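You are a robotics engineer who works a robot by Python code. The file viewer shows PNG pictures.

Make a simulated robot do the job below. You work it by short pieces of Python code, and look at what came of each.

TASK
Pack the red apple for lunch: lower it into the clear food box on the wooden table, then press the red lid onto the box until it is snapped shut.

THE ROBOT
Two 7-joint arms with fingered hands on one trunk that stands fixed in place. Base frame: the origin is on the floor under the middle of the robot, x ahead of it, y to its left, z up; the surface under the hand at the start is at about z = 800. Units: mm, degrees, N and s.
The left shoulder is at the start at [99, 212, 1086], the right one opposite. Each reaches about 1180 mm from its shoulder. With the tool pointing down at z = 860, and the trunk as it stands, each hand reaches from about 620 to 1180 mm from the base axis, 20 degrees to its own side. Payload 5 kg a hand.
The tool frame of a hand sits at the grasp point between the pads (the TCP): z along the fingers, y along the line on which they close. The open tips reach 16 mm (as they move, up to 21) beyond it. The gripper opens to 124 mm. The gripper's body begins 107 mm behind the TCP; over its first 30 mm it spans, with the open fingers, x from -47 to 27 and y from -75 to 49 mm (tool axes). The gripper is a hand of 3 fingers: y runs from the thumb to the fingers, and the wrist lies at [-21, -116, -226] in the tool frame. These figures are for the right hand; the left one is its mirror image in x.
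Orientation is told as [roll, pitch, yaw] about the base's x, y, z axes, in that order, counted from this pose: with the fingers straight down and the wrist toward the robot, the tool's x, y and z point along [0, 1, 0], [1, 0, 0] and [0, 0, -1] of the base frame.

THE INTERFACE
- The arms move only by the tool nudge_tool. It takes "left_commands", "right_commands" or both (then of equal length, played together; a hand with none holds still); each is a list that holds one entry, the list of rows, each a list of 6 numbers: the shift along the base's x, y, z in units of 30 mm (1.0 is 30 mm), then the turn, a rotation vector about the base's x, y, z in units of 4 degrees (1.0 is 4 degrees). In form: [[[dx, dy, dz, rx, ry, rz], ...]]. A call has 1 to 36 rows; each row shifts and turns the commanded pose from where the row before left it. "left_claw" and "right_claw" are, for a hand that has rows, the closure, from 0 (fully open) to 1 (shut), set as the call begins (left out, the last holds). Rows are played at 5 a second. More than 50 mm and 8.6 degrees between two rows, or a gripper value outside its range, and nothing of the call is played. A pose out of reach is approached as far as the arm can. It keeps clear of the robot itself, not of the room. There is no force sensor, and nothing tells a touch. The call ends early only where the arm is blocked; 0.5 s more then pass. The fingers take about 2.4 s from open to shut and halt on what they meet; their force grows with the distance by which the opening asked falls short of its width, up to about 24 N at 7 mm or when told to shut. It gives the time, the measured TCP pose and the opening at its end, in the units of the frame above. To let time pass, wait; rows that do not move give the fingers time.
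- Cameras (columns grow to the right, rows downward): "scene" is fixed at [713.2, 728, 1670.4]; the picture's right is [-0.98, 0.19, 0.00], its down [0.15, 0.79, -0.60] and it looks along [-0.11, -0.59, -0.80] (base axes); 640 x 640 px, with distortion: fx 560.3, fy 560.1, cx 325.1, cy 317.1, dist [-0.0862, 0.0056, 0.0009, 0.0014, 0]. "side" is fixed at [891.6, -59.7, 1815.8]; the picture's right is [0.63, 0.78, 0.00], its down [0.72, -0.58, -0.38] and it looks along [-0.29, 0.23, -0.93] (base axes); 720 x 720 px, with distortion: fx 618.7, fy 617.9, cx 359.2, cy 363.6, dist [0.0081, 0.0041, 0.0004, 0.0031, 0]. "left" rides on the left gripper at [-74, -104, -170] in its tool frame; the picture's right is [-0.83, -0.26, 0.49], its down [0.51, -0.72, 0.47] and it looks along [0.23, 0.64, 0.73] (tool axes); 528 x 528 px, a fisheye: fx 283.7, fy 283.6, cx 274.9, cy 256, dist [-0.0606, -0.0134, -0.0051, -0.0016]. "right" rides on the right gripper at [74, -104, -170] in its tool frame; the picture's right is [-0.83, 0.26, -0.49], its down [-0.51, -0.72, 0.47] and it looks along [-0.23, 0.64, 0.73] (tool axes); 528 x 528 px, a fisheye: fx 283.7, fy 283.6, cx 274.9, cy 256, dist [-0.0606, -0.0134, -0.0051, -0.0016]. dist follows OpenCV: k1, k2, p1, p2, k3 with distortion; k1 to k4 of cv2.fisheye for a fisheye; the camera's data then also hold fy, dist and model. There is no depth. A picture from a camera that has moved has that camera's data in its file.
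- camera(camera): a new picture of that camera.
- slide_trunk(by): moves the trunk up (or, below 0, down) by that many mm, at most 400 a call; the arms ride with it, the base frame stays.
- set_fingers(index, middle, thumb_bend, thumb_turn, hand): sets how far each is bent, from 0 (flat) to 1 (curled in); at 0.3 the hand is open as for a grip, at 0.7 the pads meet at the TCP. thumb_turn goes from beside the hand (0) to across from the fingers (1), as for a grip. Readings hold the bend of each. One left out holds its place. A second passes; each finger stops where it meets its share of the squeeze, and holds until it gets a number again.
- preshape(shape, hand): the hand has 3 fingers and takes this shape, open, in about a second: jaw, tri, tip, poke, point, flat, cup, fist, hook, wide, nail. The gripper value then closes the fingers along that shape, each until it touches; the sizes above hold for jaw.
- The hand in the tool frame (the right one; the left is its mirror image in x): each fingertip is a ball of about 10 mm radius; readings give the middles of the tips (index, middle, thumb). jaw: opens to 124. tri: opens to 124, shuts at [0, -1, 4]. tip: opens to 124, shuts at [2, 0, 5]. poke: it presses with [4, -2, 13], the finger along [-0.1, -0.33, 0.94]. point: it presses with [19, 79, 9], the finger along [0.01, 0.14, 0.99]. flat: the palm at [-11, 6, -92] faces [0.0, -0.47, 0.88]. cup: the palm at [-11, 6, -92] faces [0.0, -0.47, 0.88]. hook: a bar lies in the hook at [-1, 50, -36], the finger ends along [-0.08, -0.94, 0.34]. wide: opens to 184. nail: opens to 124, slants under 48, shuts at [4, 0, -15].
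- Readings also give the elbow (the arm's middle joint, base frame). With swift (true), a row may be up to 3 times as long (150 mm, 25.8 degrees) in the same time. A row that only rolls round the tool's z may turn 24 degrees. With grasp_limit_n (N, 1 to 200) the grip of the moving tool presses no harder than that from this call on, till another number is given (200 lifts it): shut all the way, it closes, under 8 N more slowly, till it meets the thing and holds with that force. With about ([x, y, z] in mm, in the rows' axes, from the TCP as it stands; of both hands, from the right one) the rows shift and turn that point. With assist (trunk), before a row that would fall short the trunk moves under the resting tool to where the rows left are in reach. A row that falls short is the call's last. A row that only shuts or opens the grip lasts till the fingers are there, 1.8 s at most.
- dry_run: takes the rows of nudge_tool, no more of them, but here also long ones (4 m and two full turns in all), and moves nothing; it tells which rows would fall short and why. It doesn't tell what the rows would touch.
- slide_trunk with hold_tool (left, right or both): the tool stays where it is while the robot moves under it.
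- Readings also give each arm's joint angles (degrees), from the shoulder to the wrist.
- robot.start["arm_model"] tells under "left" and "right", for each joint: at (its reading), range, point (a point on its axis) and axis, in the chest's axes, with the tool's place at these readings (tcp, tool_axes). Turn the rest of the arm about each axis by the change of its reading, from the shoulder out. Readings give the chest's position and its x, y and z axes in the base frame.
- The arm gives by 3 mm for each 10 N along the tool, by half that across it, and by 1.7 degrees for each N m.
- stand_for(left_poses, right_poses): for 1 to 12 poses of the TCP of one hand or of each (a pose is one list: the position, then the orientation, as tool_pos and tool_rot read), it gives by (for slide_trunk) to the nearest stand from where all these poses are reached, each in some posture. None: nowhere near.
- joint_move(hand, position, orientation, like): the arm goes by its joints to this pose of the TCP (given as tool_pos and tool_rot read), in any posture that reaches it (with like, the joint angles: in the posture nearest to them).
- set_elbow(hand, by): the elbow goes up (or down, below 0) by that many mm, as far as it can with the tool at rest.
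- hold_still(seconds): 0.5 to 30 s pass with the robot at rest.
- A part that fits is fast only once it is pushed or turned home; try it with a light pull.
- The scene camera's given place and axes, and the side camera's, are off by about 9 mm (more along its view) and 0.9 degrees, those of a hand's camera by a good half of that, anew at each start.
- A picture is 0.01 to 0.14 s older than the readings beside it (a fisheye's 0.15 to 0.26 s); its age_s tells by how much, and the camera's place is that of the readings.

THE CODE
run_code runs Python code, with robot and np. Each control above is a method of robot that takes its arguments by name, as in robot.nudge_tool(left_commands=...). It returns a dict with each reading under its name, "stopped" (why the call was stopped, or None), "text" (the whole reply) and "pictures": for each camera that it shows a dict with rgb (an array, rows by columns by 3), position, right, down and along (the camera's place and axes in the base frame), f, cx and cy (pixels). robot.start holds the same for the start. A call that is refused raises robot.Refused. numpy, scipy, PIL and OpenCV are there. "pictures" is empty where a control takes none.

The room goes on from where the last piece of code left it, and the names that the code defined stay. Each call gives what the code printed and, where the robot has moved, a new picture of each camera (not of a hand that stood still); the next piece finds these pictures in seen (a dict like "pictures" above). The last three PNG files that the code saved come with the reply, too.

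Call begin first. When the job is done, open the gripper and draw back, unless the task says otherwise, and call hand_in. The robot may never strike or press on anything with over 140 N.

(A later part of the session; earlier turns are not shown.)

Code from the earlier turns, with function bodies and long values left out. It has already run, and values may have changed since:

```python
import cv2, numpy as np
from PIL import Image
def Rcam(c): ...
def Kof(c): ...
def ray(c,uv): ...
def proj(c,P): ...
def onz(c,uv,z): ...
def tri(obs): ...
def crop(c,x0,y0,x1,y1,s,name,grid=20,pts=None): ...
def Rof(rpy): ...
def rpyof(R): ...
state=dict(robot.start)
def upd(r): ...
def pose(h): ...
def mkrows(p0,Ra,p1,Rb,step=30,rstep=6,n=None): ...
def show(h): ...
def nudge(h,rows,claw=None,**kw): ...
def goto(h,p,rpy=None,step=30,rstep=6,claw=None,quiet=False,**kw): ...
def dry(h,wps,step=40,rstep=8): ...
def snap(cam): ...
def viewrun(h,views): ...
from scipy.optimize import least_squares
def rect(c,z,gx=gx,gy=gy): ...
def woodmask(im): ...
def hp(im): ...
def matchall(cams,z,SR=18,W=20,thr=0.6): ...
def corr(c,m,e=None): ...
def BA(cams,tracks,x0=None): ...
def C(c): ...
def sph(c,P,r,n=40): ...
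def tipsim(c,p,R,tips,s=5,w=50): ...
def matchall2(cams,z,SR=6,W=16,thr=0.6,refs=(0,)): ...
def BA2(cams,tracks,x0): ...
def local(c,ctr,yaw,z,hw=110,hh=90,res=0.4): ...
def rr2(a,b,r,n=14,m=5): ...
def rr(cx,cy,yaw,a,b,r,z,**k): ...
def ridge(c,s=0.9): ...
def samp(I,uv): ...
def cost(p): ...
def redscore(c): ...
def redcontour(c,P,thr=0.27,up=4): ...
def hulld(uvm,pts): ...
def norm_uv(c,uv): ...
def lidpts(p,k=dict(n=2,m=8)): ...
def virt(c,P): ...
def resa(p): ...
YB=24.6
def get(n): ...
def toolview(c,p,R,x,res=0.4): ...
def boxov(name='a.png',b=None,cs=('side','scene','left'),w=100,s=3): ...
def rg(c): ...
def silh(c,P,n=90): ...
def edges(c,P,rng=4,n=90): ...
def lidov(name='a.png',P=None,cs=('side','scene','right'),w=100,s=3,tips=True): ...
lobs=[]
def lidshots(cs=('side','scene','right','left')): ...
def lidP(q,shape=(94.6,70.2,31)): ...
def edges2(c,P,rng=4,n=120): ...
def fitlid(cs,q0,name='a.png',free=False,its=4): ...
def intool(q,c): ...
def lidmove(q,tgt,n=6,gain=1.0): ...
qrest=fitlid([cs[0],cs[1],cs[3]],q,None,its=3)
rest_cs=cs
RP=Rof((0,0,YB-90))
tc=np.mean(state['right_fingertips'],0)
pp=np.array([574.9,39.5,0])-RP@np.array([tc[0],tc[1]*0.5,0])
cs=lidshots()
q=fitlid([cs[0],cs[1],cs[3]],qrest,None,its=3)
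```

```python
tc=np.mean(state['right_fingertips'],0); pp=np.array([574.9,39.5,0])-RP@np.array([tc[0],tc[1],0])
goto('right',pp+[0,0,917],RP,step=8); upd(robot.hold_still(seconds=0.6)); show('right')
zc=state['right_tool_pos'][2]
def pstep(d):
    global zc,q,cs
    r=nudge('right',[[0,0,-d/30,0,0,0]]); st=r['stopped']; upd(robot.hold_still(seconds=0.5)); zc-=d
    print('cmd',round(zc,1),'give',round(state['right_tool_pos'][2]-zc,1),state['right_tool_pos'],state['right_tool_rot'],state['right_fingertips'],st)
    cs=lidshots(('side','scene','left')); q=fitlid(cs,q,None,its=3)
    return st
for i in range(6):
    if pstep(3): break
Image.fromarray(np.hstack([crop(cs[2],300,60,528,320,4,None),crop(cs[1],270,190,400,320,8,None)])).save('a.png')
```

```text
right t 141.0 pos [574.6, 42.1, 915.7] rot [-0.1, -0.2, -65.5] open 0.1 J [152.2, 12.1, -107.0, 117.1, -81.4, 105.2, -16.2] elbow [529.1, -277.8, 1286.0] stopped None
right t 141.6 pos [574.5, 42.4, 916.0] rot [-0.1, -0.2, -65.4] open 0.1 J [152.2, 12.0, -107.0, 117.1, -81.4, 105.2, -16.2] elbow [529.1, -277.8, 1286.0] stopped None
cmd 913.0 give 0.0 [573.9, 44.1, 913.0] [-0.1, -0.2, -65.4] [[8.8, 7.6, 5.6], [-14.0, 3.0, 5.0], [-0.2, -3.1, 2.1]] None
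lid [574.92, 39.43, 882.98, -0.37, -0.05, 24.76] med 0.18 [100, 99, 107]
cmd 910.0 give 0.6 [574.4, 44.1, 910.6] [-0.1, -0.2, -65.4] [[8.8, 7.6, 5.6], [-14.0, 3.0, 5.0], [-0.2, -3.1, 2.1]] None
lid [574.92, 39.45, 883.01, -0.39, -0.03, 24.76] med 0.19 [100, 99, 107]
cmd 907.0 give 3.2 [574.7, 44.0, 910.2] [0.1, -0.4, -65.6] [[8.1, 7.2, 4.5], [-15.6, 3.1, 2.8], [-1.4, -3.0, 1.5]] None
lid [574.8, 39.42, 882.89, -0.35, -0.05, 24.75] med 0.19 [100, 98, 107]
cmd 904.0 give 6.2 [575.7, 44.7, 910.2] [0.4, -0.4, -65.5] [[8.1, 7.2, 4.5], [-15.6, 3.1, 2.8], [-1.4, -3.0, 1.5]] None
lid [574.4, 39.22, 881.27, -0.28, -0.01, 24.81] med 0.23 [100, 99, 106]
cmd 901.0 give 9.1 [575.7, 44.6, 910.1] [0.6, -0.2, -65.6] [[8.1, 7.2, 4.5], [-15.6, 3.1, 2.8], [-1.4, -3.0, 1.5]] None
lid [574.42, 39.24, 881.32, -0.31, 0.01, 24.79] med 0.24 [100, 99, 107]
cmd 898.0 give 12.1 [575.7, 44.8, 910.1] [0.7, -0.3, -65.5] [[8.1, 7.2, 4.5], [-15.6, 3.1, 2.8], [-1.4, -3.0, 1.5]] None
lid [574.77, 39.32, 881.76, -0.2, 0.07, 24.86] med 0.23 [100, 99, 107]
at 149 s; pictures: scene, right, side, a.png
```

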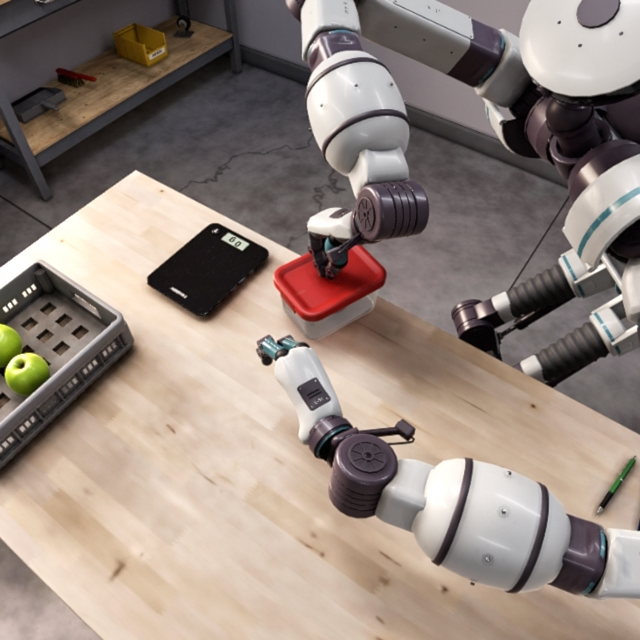

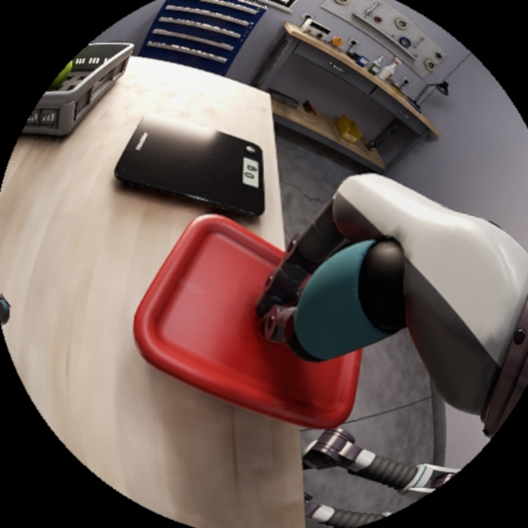

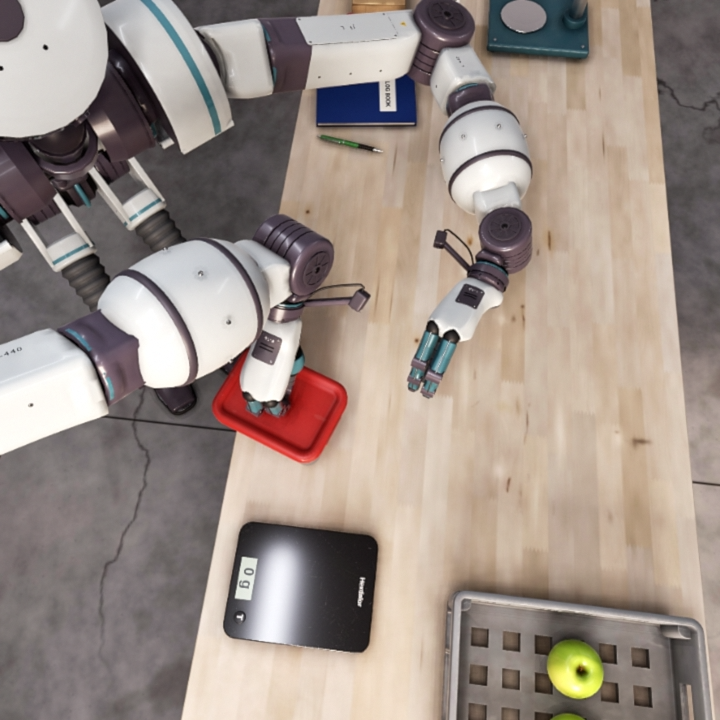

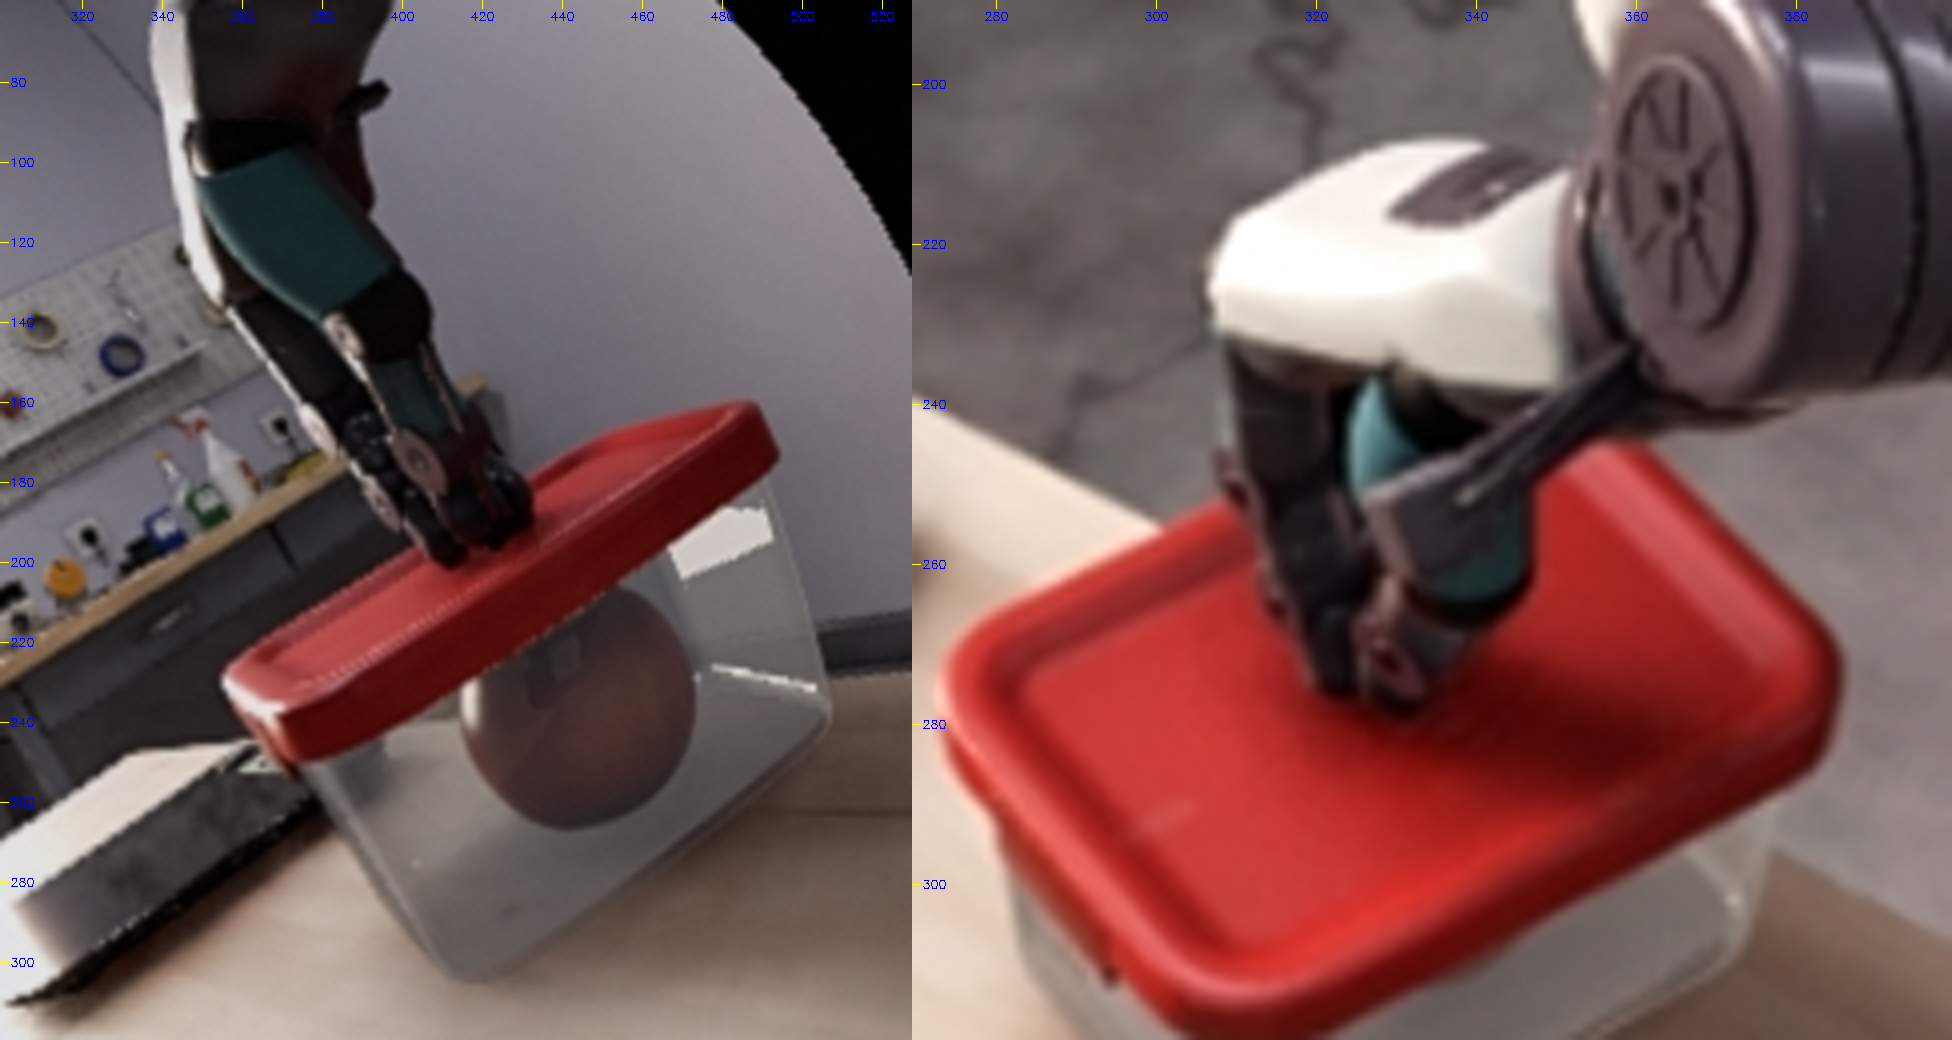

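```python
def fixedz(cs,q0):
    q=np.array(q0,float); out=[]
    for c in cs:
        if c['name'] not in('side','scene'): continue
        k=edges2(c,lidP(q),rng=3); v=virt(c,q[:3]); kk=v(ray(c,k))
        s=least_squares(lambda z: hulld(v(lidP(np.r_[q[:2],z,q[3:]])-c['position']),kk),[q[2]],loss='cauchy',f_scale=0.4); out.append(round(s.x[0],2))
    return out
for i in range(6,0,-1): print(fixedz(lobs[len(lobs)-3*i:][:3],qrest))
for i in range(3):
    st=pstep(3); print(fixedz(cs,qrest))
    if st or state['right_tool_pos'][2]<908: break
Image.fromarray(np.hstack([crop(cs[2],300,60,528,320,4,None),crop(cs[1],270,190,400,320,8,None)])).save('a.png')
```

```text
[np.float64(883.56), np.float64(882.66)]
[np.float64(883.33), np.float64(882.66)]
[np.float64(883.63), np.float64(882.65)]
[np.float64(883.59), np.float64(882.68)]
[np.float64(883.56), np.float64(882.67)]
[np.float64(883.63), np.float64(882.58)]
cmd 895.0 give 15.0 [575.6, 44.7, 910.0] [0.9, -0.5, -65.5] [[8.1, 7.2, 4.5], [-15.6, 3.1, 2.8], [-1.4, -3.0, 1.5]] None
lid [574.73, 39.28, 881.75, -0.25, 0.08, 24.87] med 0.23 [101, 99, 107]
[np.float64(883.46), np.float64(882.63)]
cmd 892.0 give 17.9 [575.6, 44.9, 909.9] [1.0, -0.5, -65.6] [[8.1, 7.2, 4.5], [-15.3, 2.5, 4.1], [-1.4, -3.0, 1.5]] None
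lid [574.56, 39.29, 880.85, -0.26, -0.04, 24.92] med 0.3 [101, 99, 107]
[np.float64(883.57), np.float64(882.59)]
cmd 889.0 give 20.9 [575.5, 44.8, 909.9] [1.2, -0.6, -65.6] [[8.1, 7.2, 4.5], [-15.3, 2.5, 4.1], [-1.4, -3.0, 1.5]] None
lid [574.63, 39.27, 880.9, -0.25, -0.05, 24.97] med 0.3 [101, 99, 107]
[np.float64(883.42), np.float64(882.62)]
at 152 s; pictures: scene, side, a.png
```

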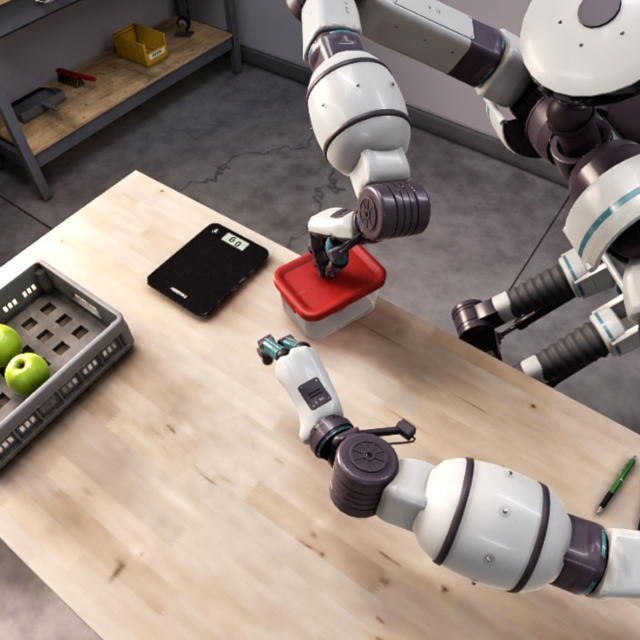

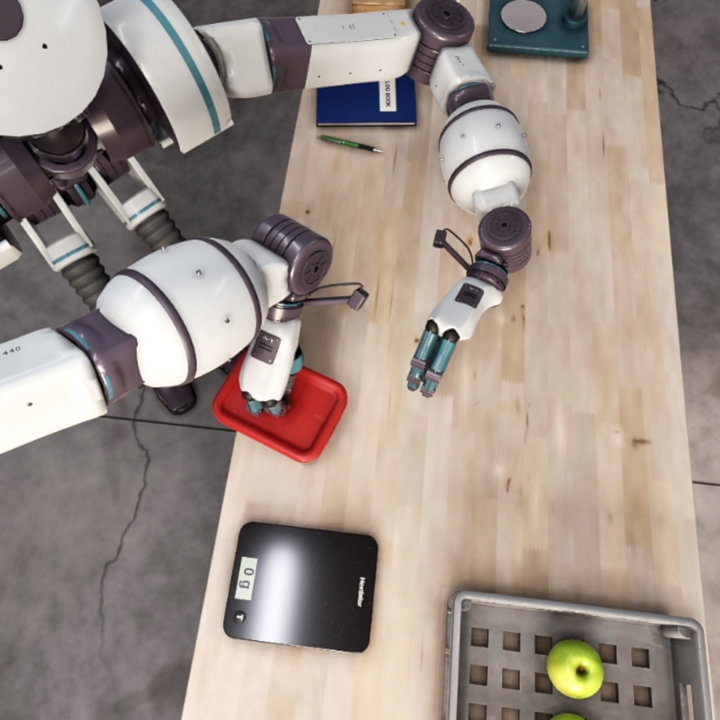

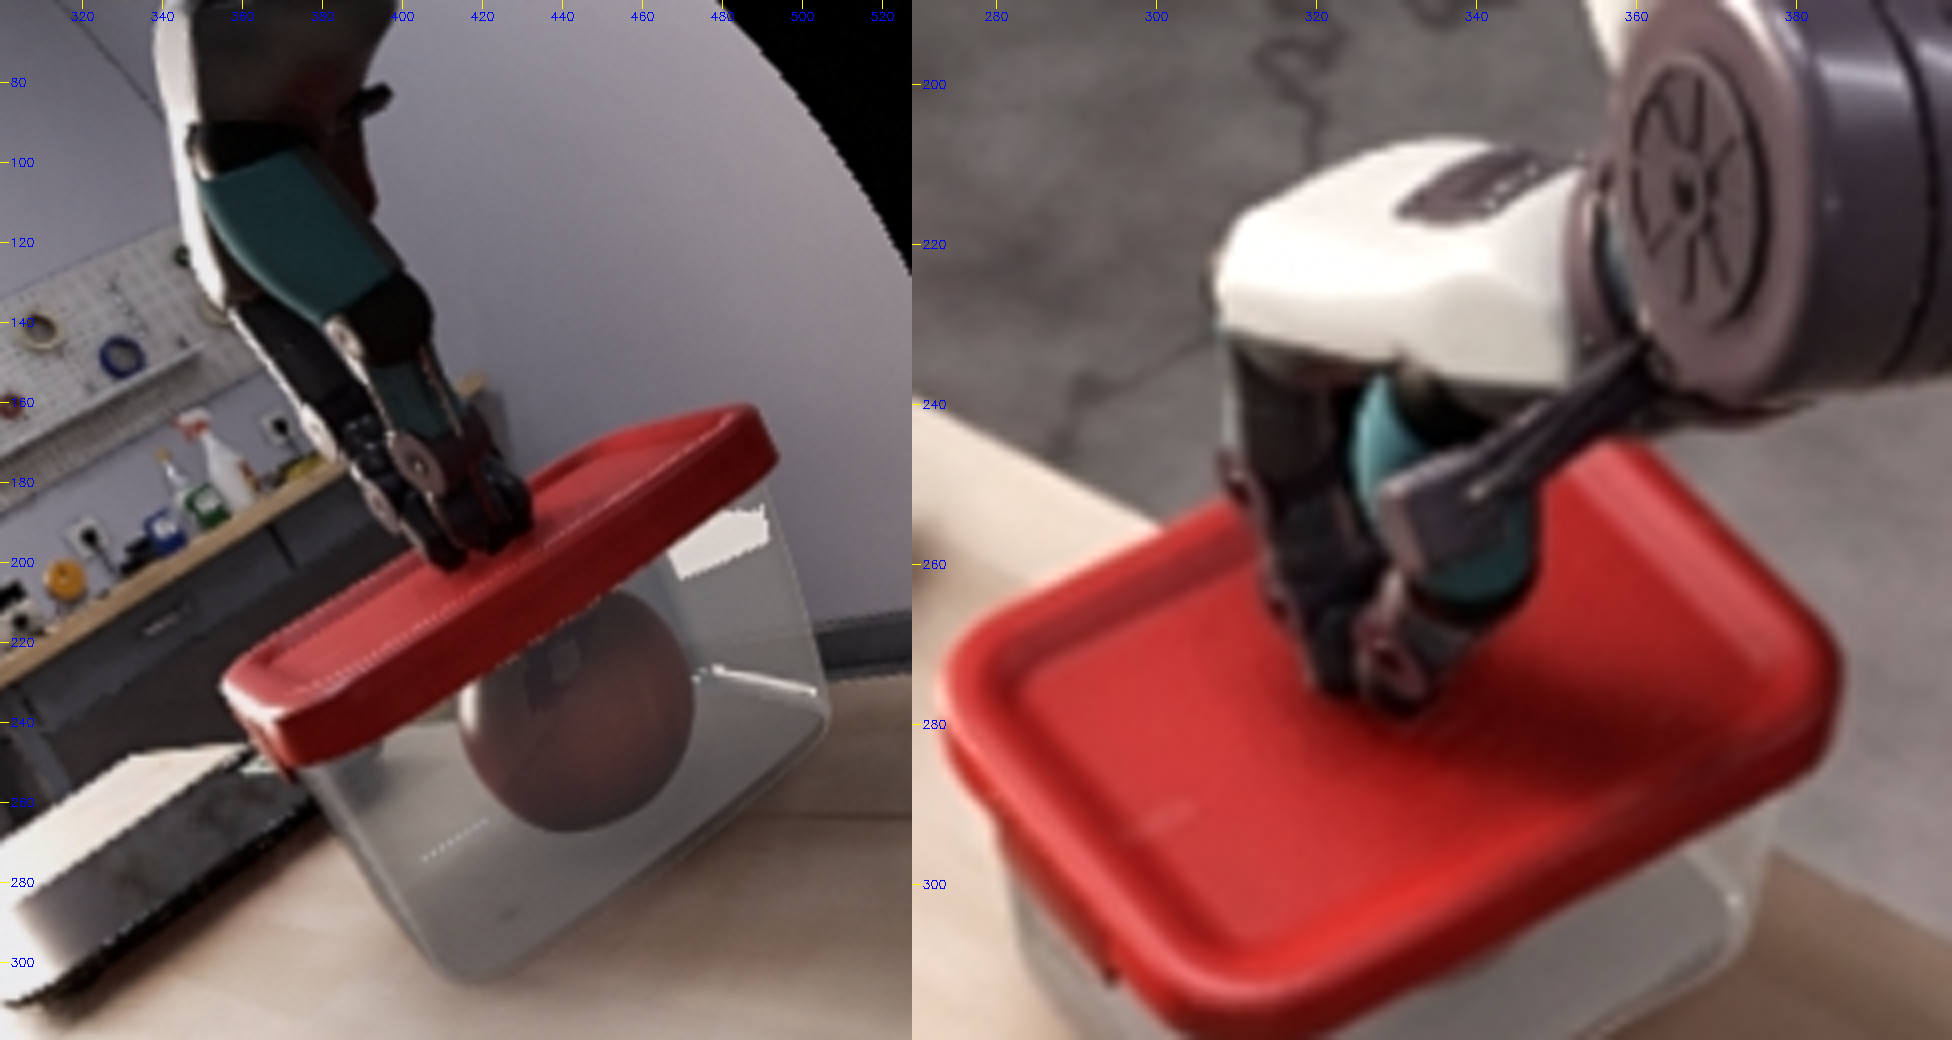

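```python
nudge('right',[[0,0,6/30,0,0,0]]*5+[[0,0,12/30,0,0,0]]*3); upd(robot.hold_still(seconds=0.5)); show('right')
cs=lidshots(('side','scene','left')); q=fitlid(cs,qrest,None,its=3); print(fixedz(cs,qrest))
upd(robot.preshape(shape='wide',hand='right')); upd(robot.hold_still(seconds=2.5)); print(state['right_opening'],state['right_fingertips'])
nudge('right',[[0]*6]*4,claw=0.13); print(state['right_opening'],state['right_fingertips'])
Image.fromarray(np.hstack([crop(rest_cs[3],340,140,528,320,5,None),crop(cs[2],340,140,528,320,5,None)])).save('a.png')
```

```text
right t 154.2 pos [575.3, 43.7, 956.8] rot [-0.1, -0.3, -65.6] open 0.1 J [155.6, 12.7, -104.7, 116.2, -78.0, 107.0, -18.4] elbow [515.6, -283.2, 1309.3] stopped None
lid [574.43, 39.32, 881.1, -0.4, -0.07, 24.77] med 0.27 [95, 106, 117]
[np.float64(883.04), np.float64(882.72)]
183.8 [[8.0, 100.6, -19.0], [-15.2, 102.1, -17.2], [0.8, -103.1, -18.5]]
158.7 [[7.8, 88.1, -7.0], [-15.7, 88.9, -7.1], [-0.3, -89.0, -8.3]]
at 159 s; pictures: scene, right, side, a.png
```

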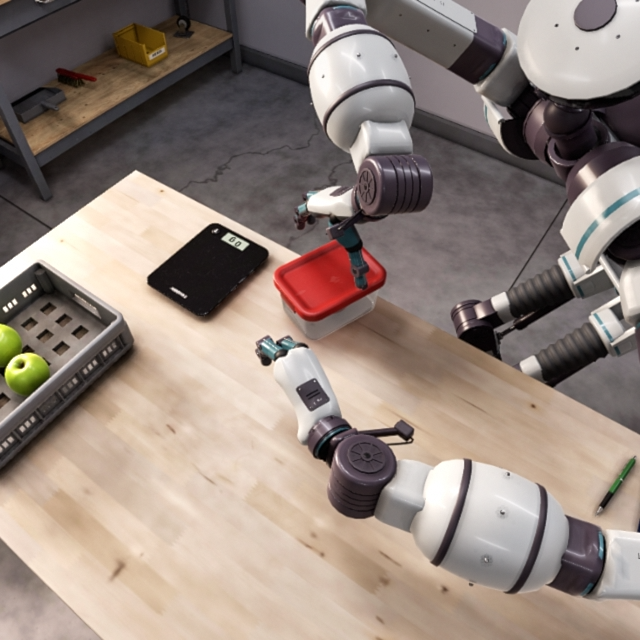

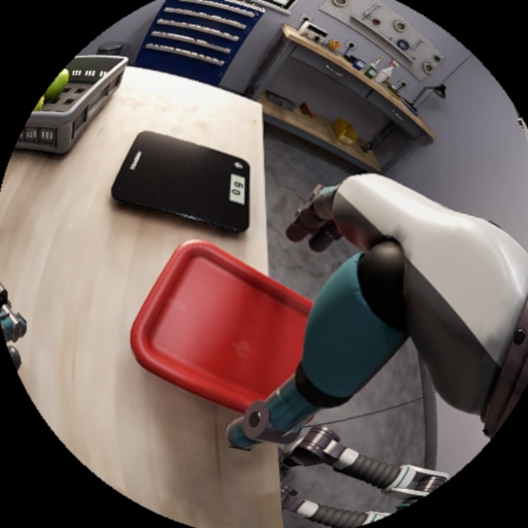

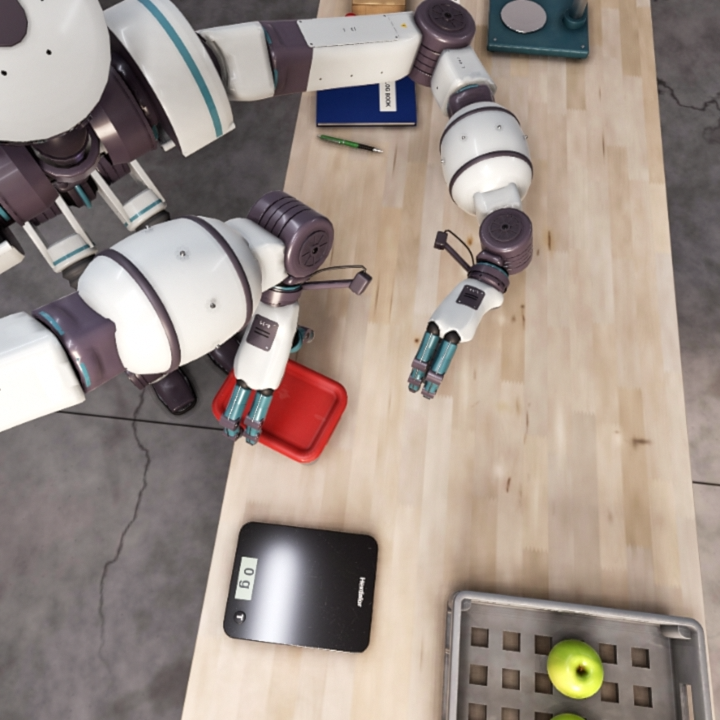

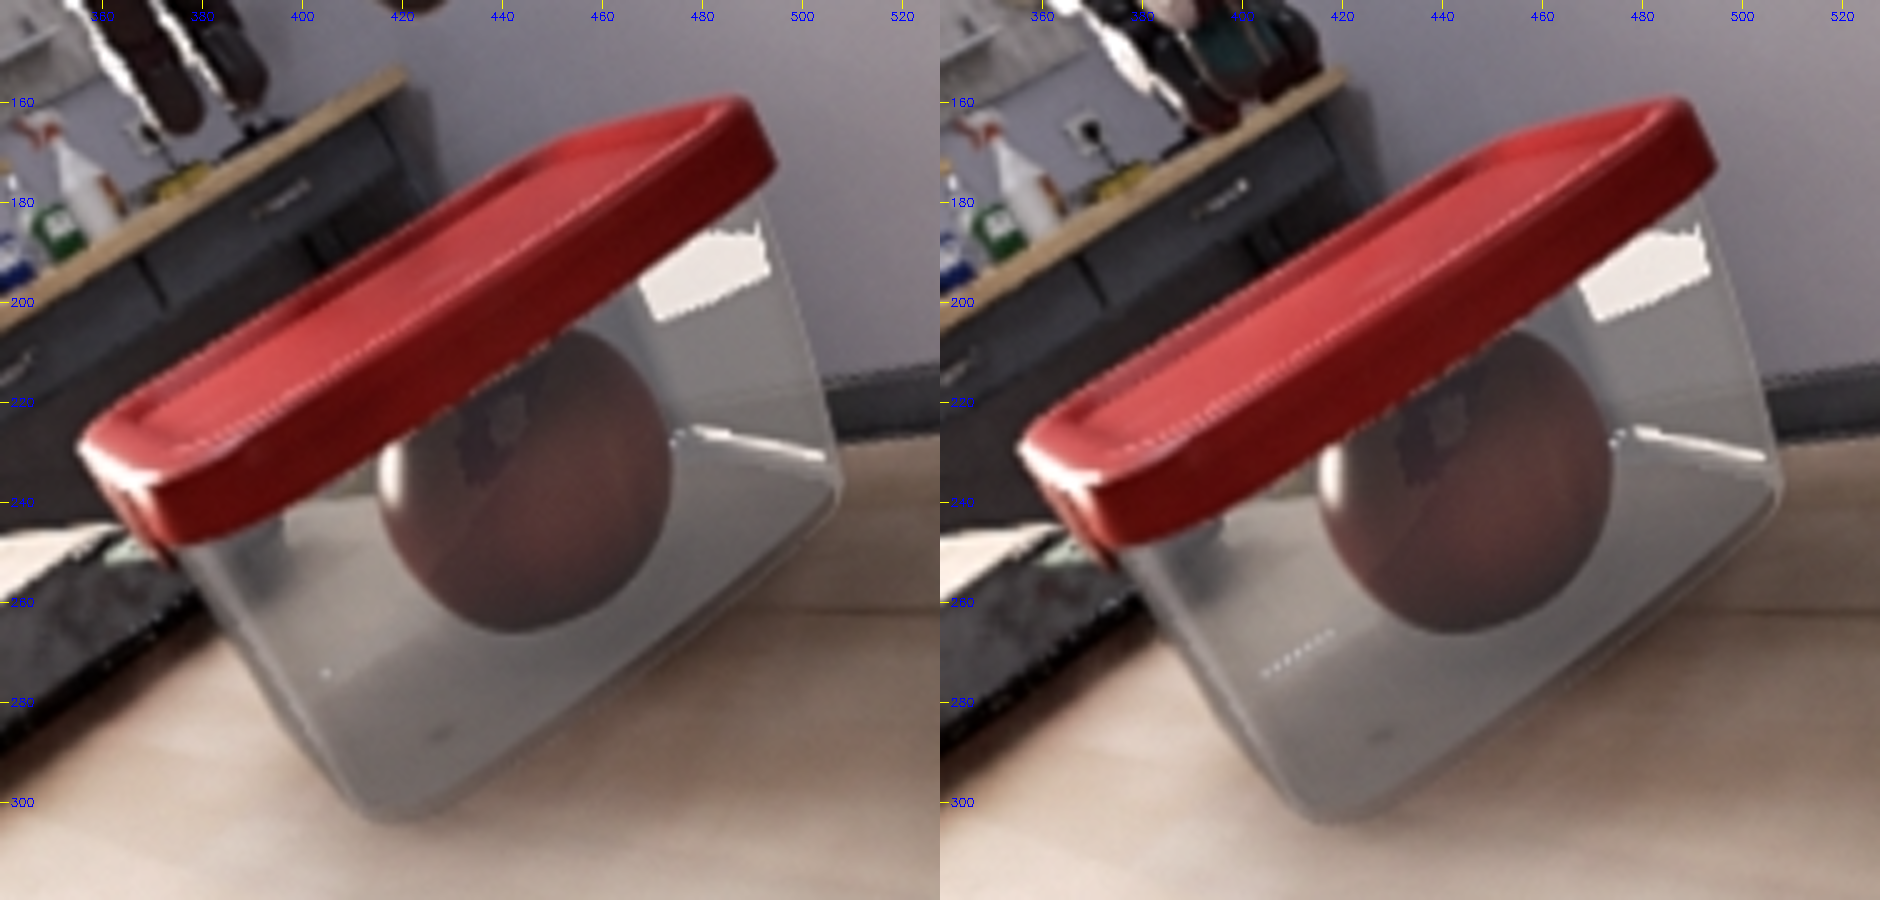

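```python
goto('right',(573.8,39,910),RP,step=12)
goto('right',(573.8,39,892.5),RP,step=6)
nudge('right',[[0]*6]*3,claw=0.21); 
nudge('right',[[0]*6]*3,claw=1.0,grasp_limit_n=14); upd(robot.hold_still(seconds=1.0)); show('right'); print(state['right_fingertips'])
t0=lidshots(('side','scene','left')); print(fixedz(t0,qrest))
nudge('right',[[0,0,1.5/30,0,0,0]]*5); upd(robot.hold_still(seconds=0.8)); show('right')
t1=lidshots(('side','scene','left')); print(fixedz(t1,qrest+[0,0,6,0,0,0]))
Image.fromarray(np.vstack([np.hstack([crop(t[2],340,140,528,320,5,None) for t in (t0,t1)]),np.hstack([crop(t[1],270,270,364,350,10,None) for t in (t0,t1)])])).save('a.png')
```

```text
right t 160.6 pos [570.7, 40.1, 909.4] rot [0.2, 0.2, -65.6] open 159.8 J [152.0, 12.5, -107.7, 118.2, -82.0, 104.1, -15.5] elbow [528.6, -281.6, 1284.4] stopped None
right t 161.7 pos [574.8, 37.3, 892.2] rot [0.1, 0.2, -65.1] open 159.8 J [150.6, 12.3, -108.8, 118.2, -83.9, 103.4, -15.4] elbow [533.6, -277.4, 1276.6] stopped None
right t 165.5 pos [575.2, 38.1, 893.6] rot [-0.1, 0.3, -65.0] open 137.8 J [150.6, 12.3, -108.7, 118.1, -83.6, 103.4, -15.6] elbow [533.0, -276.3, 1274.7] stopped None
[[9.6, 78.5, -0.3], [-14.2, 76.4, 1.7], [-0.1, -77.6, -1.1]]
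[np.float64(878.2), np.float64(883.13)]
right t 167.8 pos [576.6, 36.3, 900.4] rot [0.0, 0.0, -65.1] open 136.1 J [151.0, 12.5, -108.4, 118.0, -83.3, 104.0, -16.1] elbow [532.1, -278.6, 1280.4] stopped None
[np.float64(876.18), np.float64(890.54)]
at 168 s; pictures: scene, right, side, a.png
```

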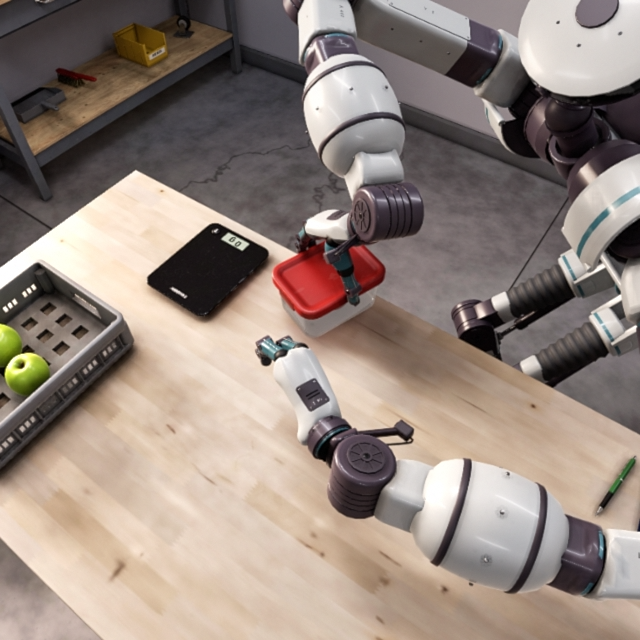

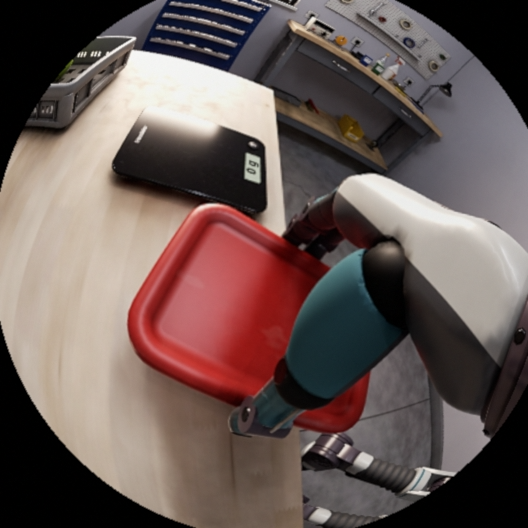

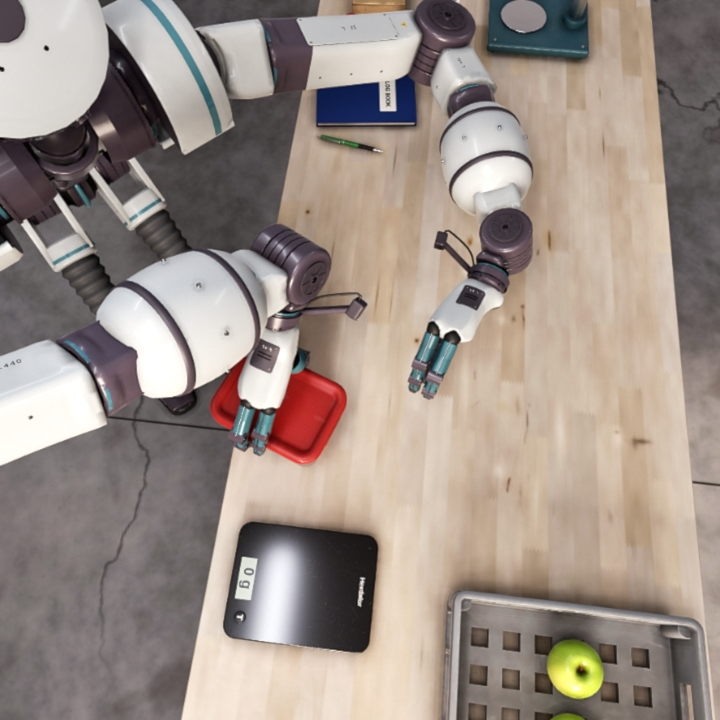

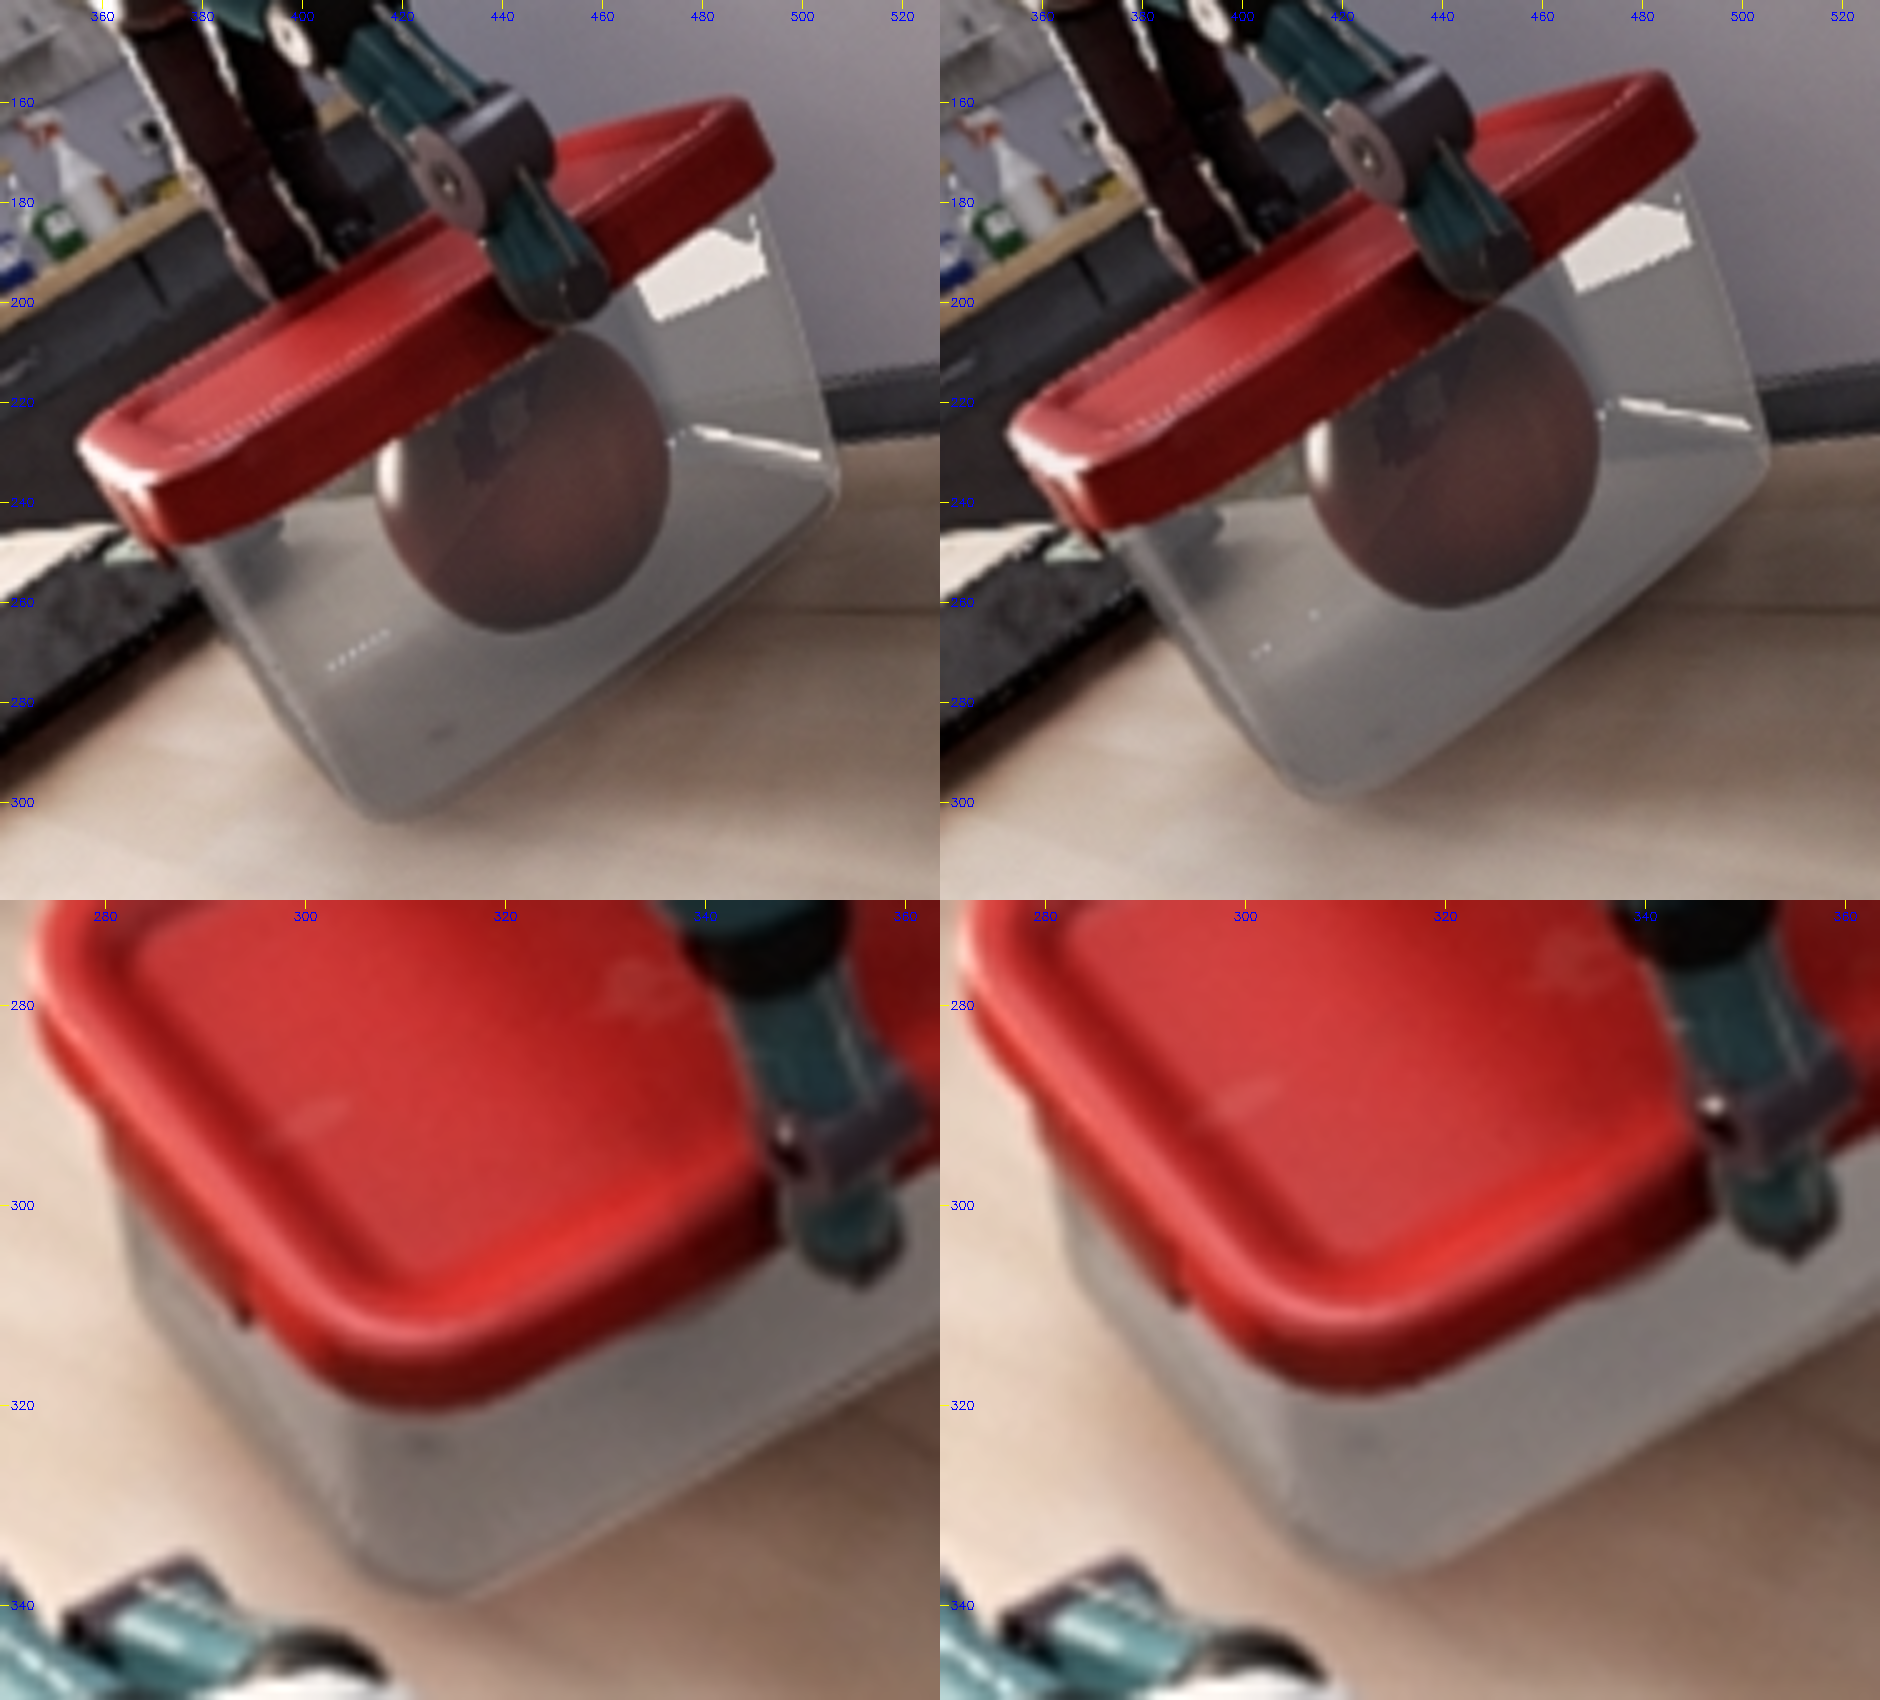

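```python
nudge('right',[[0,0,-1.7/30,0,0,0]]*5); upd(robot.hold_still(seconds=0.6)); show('right')
t2=lidshots(('side','scene','left')); print(fixedz(t2,qrest))
nudge('right',[[0]*6]*4,claw=0.1); show('right')
nudge('right',[[0,0,10/30,0,0,0]]*4+[[0,0,20/30,0,0,0]]*3); show('right')
t3=lidshots(('side','scene','left')); fitlid(t3,qrest,None); print(fixedz(t3,qrest))
Image.fromarray(np.hstack([crop(t[2],340,140,528,320,5,None) for t in (t0,t3)])).save('a.png')
```

```text
right t 169.8 pos [577.2, 37.9, 894.6] rot [0.1, 0.2, -64.9] open 136.1 J [150.5, 12.5, -108.6, 118.0, -83.8, 103.6, -15.8] elbow [535.6, -283.0, 1272.7] stopped None
[np.float64(871.84), np.float64(885.23)]
right t 171.7 pos [575.9, 36.2, 892.0] rot [0.0, -0.1, -65.0] open 166.9 J [150.4, 12.3, -108.8, 118.0, -83.9, 103.7, -15.6] elbow [536.4, -278.0, 1274.4] stopped None
right t 173.5 pos [573.6, 37.9, 991.4] rot [0.1, -0.1, -65.1] open 167.0 J [157.7, 14.3, -103.0, 116.0, -76.5, 108.4, -20.9] elbow [504.7, -294.0, 1326.4] stopped None
lid [576.8, 36.89, 881.23, -0.42, -0.12, 24.96] med 0.21 [79, 110, 117]
[np.float64(871.81), np.float64(886.0)]
at 174 s; pictures: scene, right, side, a.png
```

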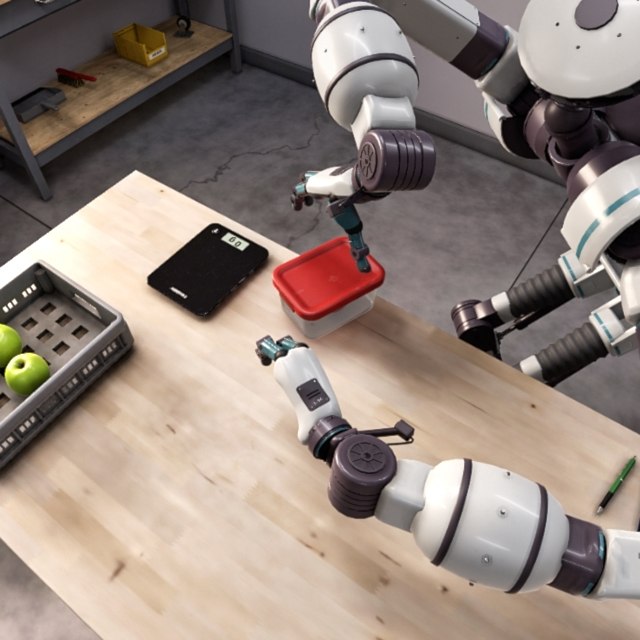

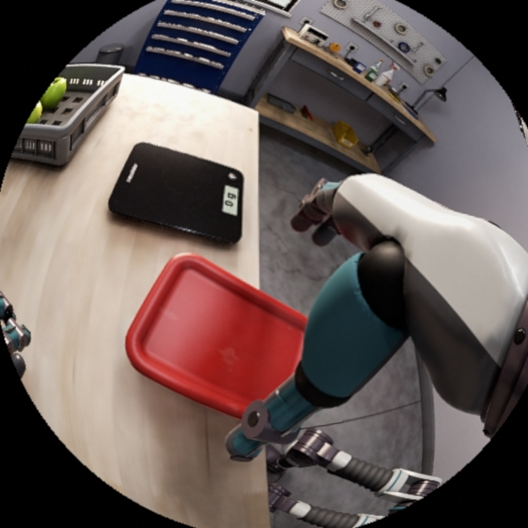

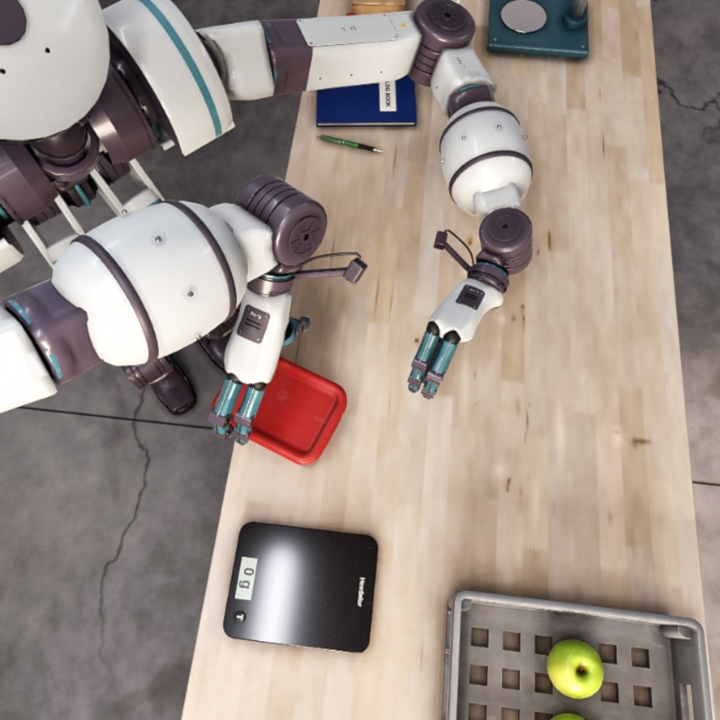

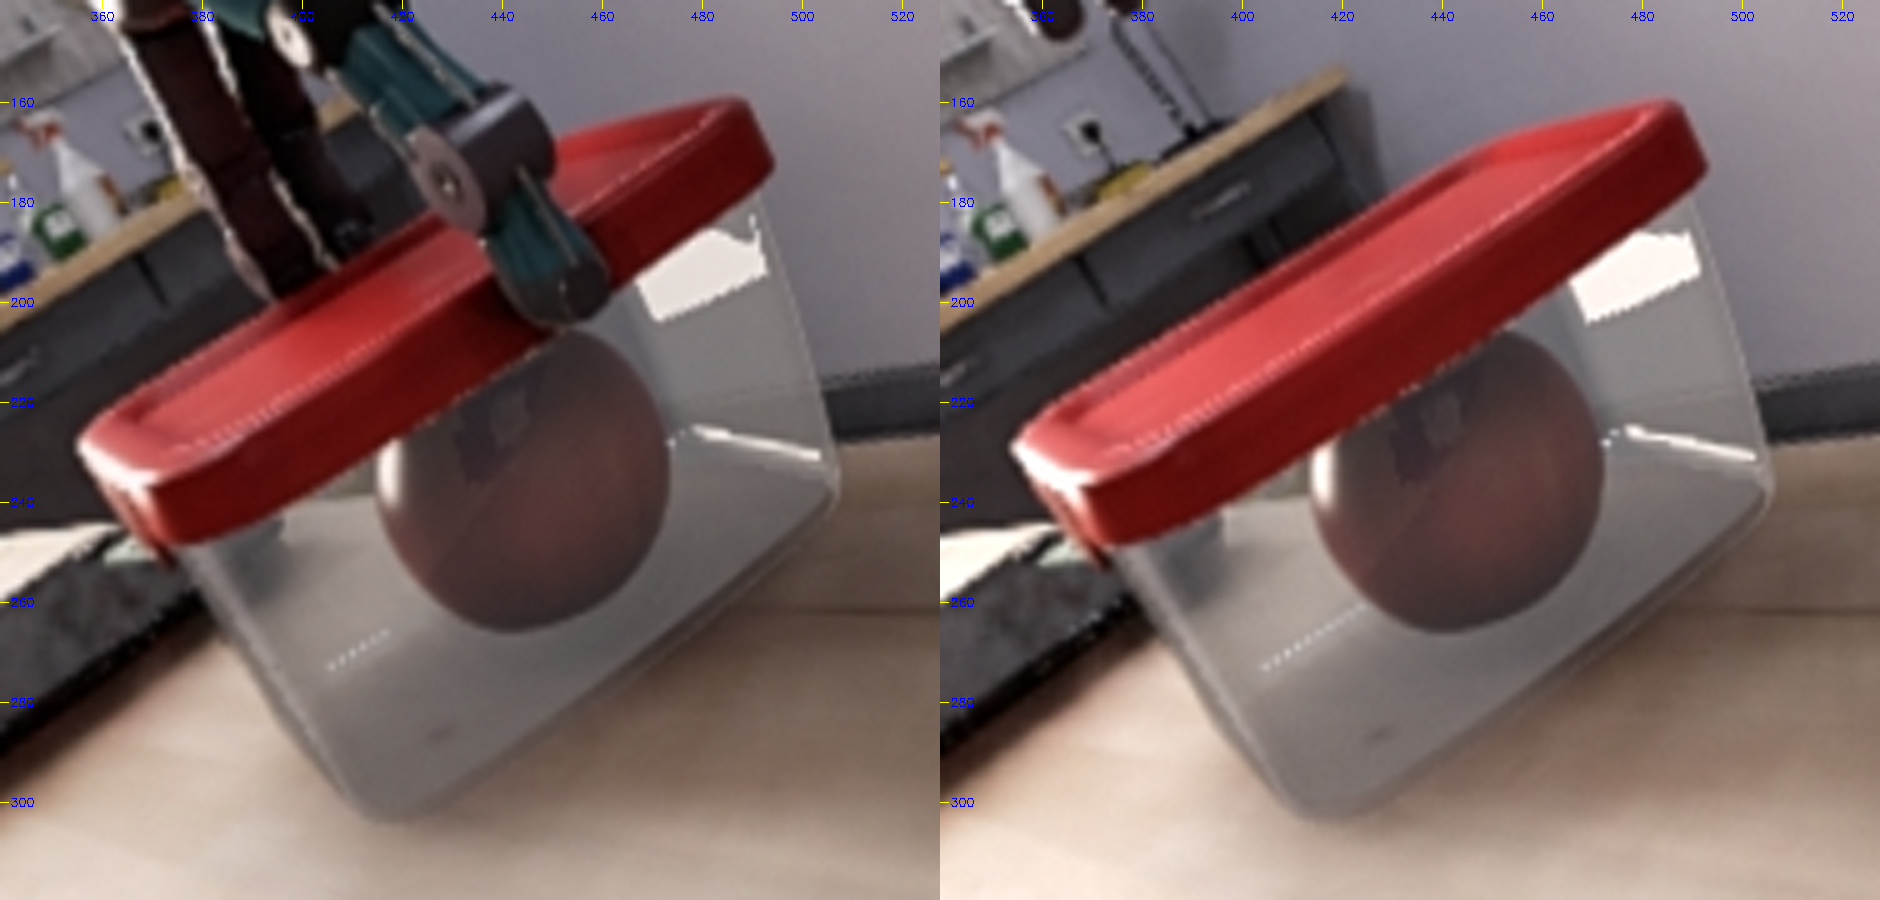

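```python
goto('right',(720,-150,1100),(0,0,-15),step=30,rstep=7,claw=0.0)
p,R=pose('left')
goto('left',p+[15,35,90],R,step=20)
goto('left',(700,430,1100),(0,-5,-15),step=25,rstep=6,claw=0.0)
upd(robot.hold_still(seconds=1.5)); show('left'); show('right')
t4=lidshots(('side','scene')); fitlid(t4,[576.8,36.9,883,0,0,24.9],None)
Image.fromarray(np.hstack([crop(t4[1],130,190,410,360,3.5,None),crop(t4[0],180,330,430,680,1.7,None)[:595]])).save('a.png')
```

```text
right t 176.5 pos [723.3, -149.5, 1099.5] rot [-0.2, 0.1, -15.0] open 183.7 J [153.7, 46.3, -93.2, 113.4, -102.4, 92.4, -100.2] elbow [414.8, -531.1, 1250.1] stopped None
left t 178.0 pos [705.3, 270.4, 996.5] rot [-0.3, -45.3, -65.7] open 25.2 J [77.4, 73.4, -33.7, 107.8, 145.7, -43.5, -63.3] elbow [223.2, 664.9, 987.8] stopped None
left t 180.7 pos [700.5, 429.6, 1099.2] rot [-0.1, -4.9, -15.3] open 117.8 J [110.2, 74.7, -41.8, 108.8, 84.6, -82.2, 16.2] elbow [250.9, 668.1, 1073.1] stopped None
left t 182.2 pos [700.1, 429.6, 1099.4] rot [-0.1, -4.9, -15.5] open 117.8 J [110.3, 74.7, -41.9, 108.8, 84.5, -82.3, 16.1] elbow [251.0, 667.6, 1071.8] stopped None
right t 182.2 pos [723.0, -149.4, 1099.6] rot [-0.2, 0.1, -15.0] open 183.7 J [153.6, 46.3, -93.2, 113.5, -102.4, 92.4, -100.2] elbow [418.7, -533.4, 1250.3] stopped None
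lid [576.66, 36.96, 882.44, -0.04, 0.42, 24.62] med 0.11 [120, 120]
at 182 s; pictures: scene, right, left, side, a.png
```

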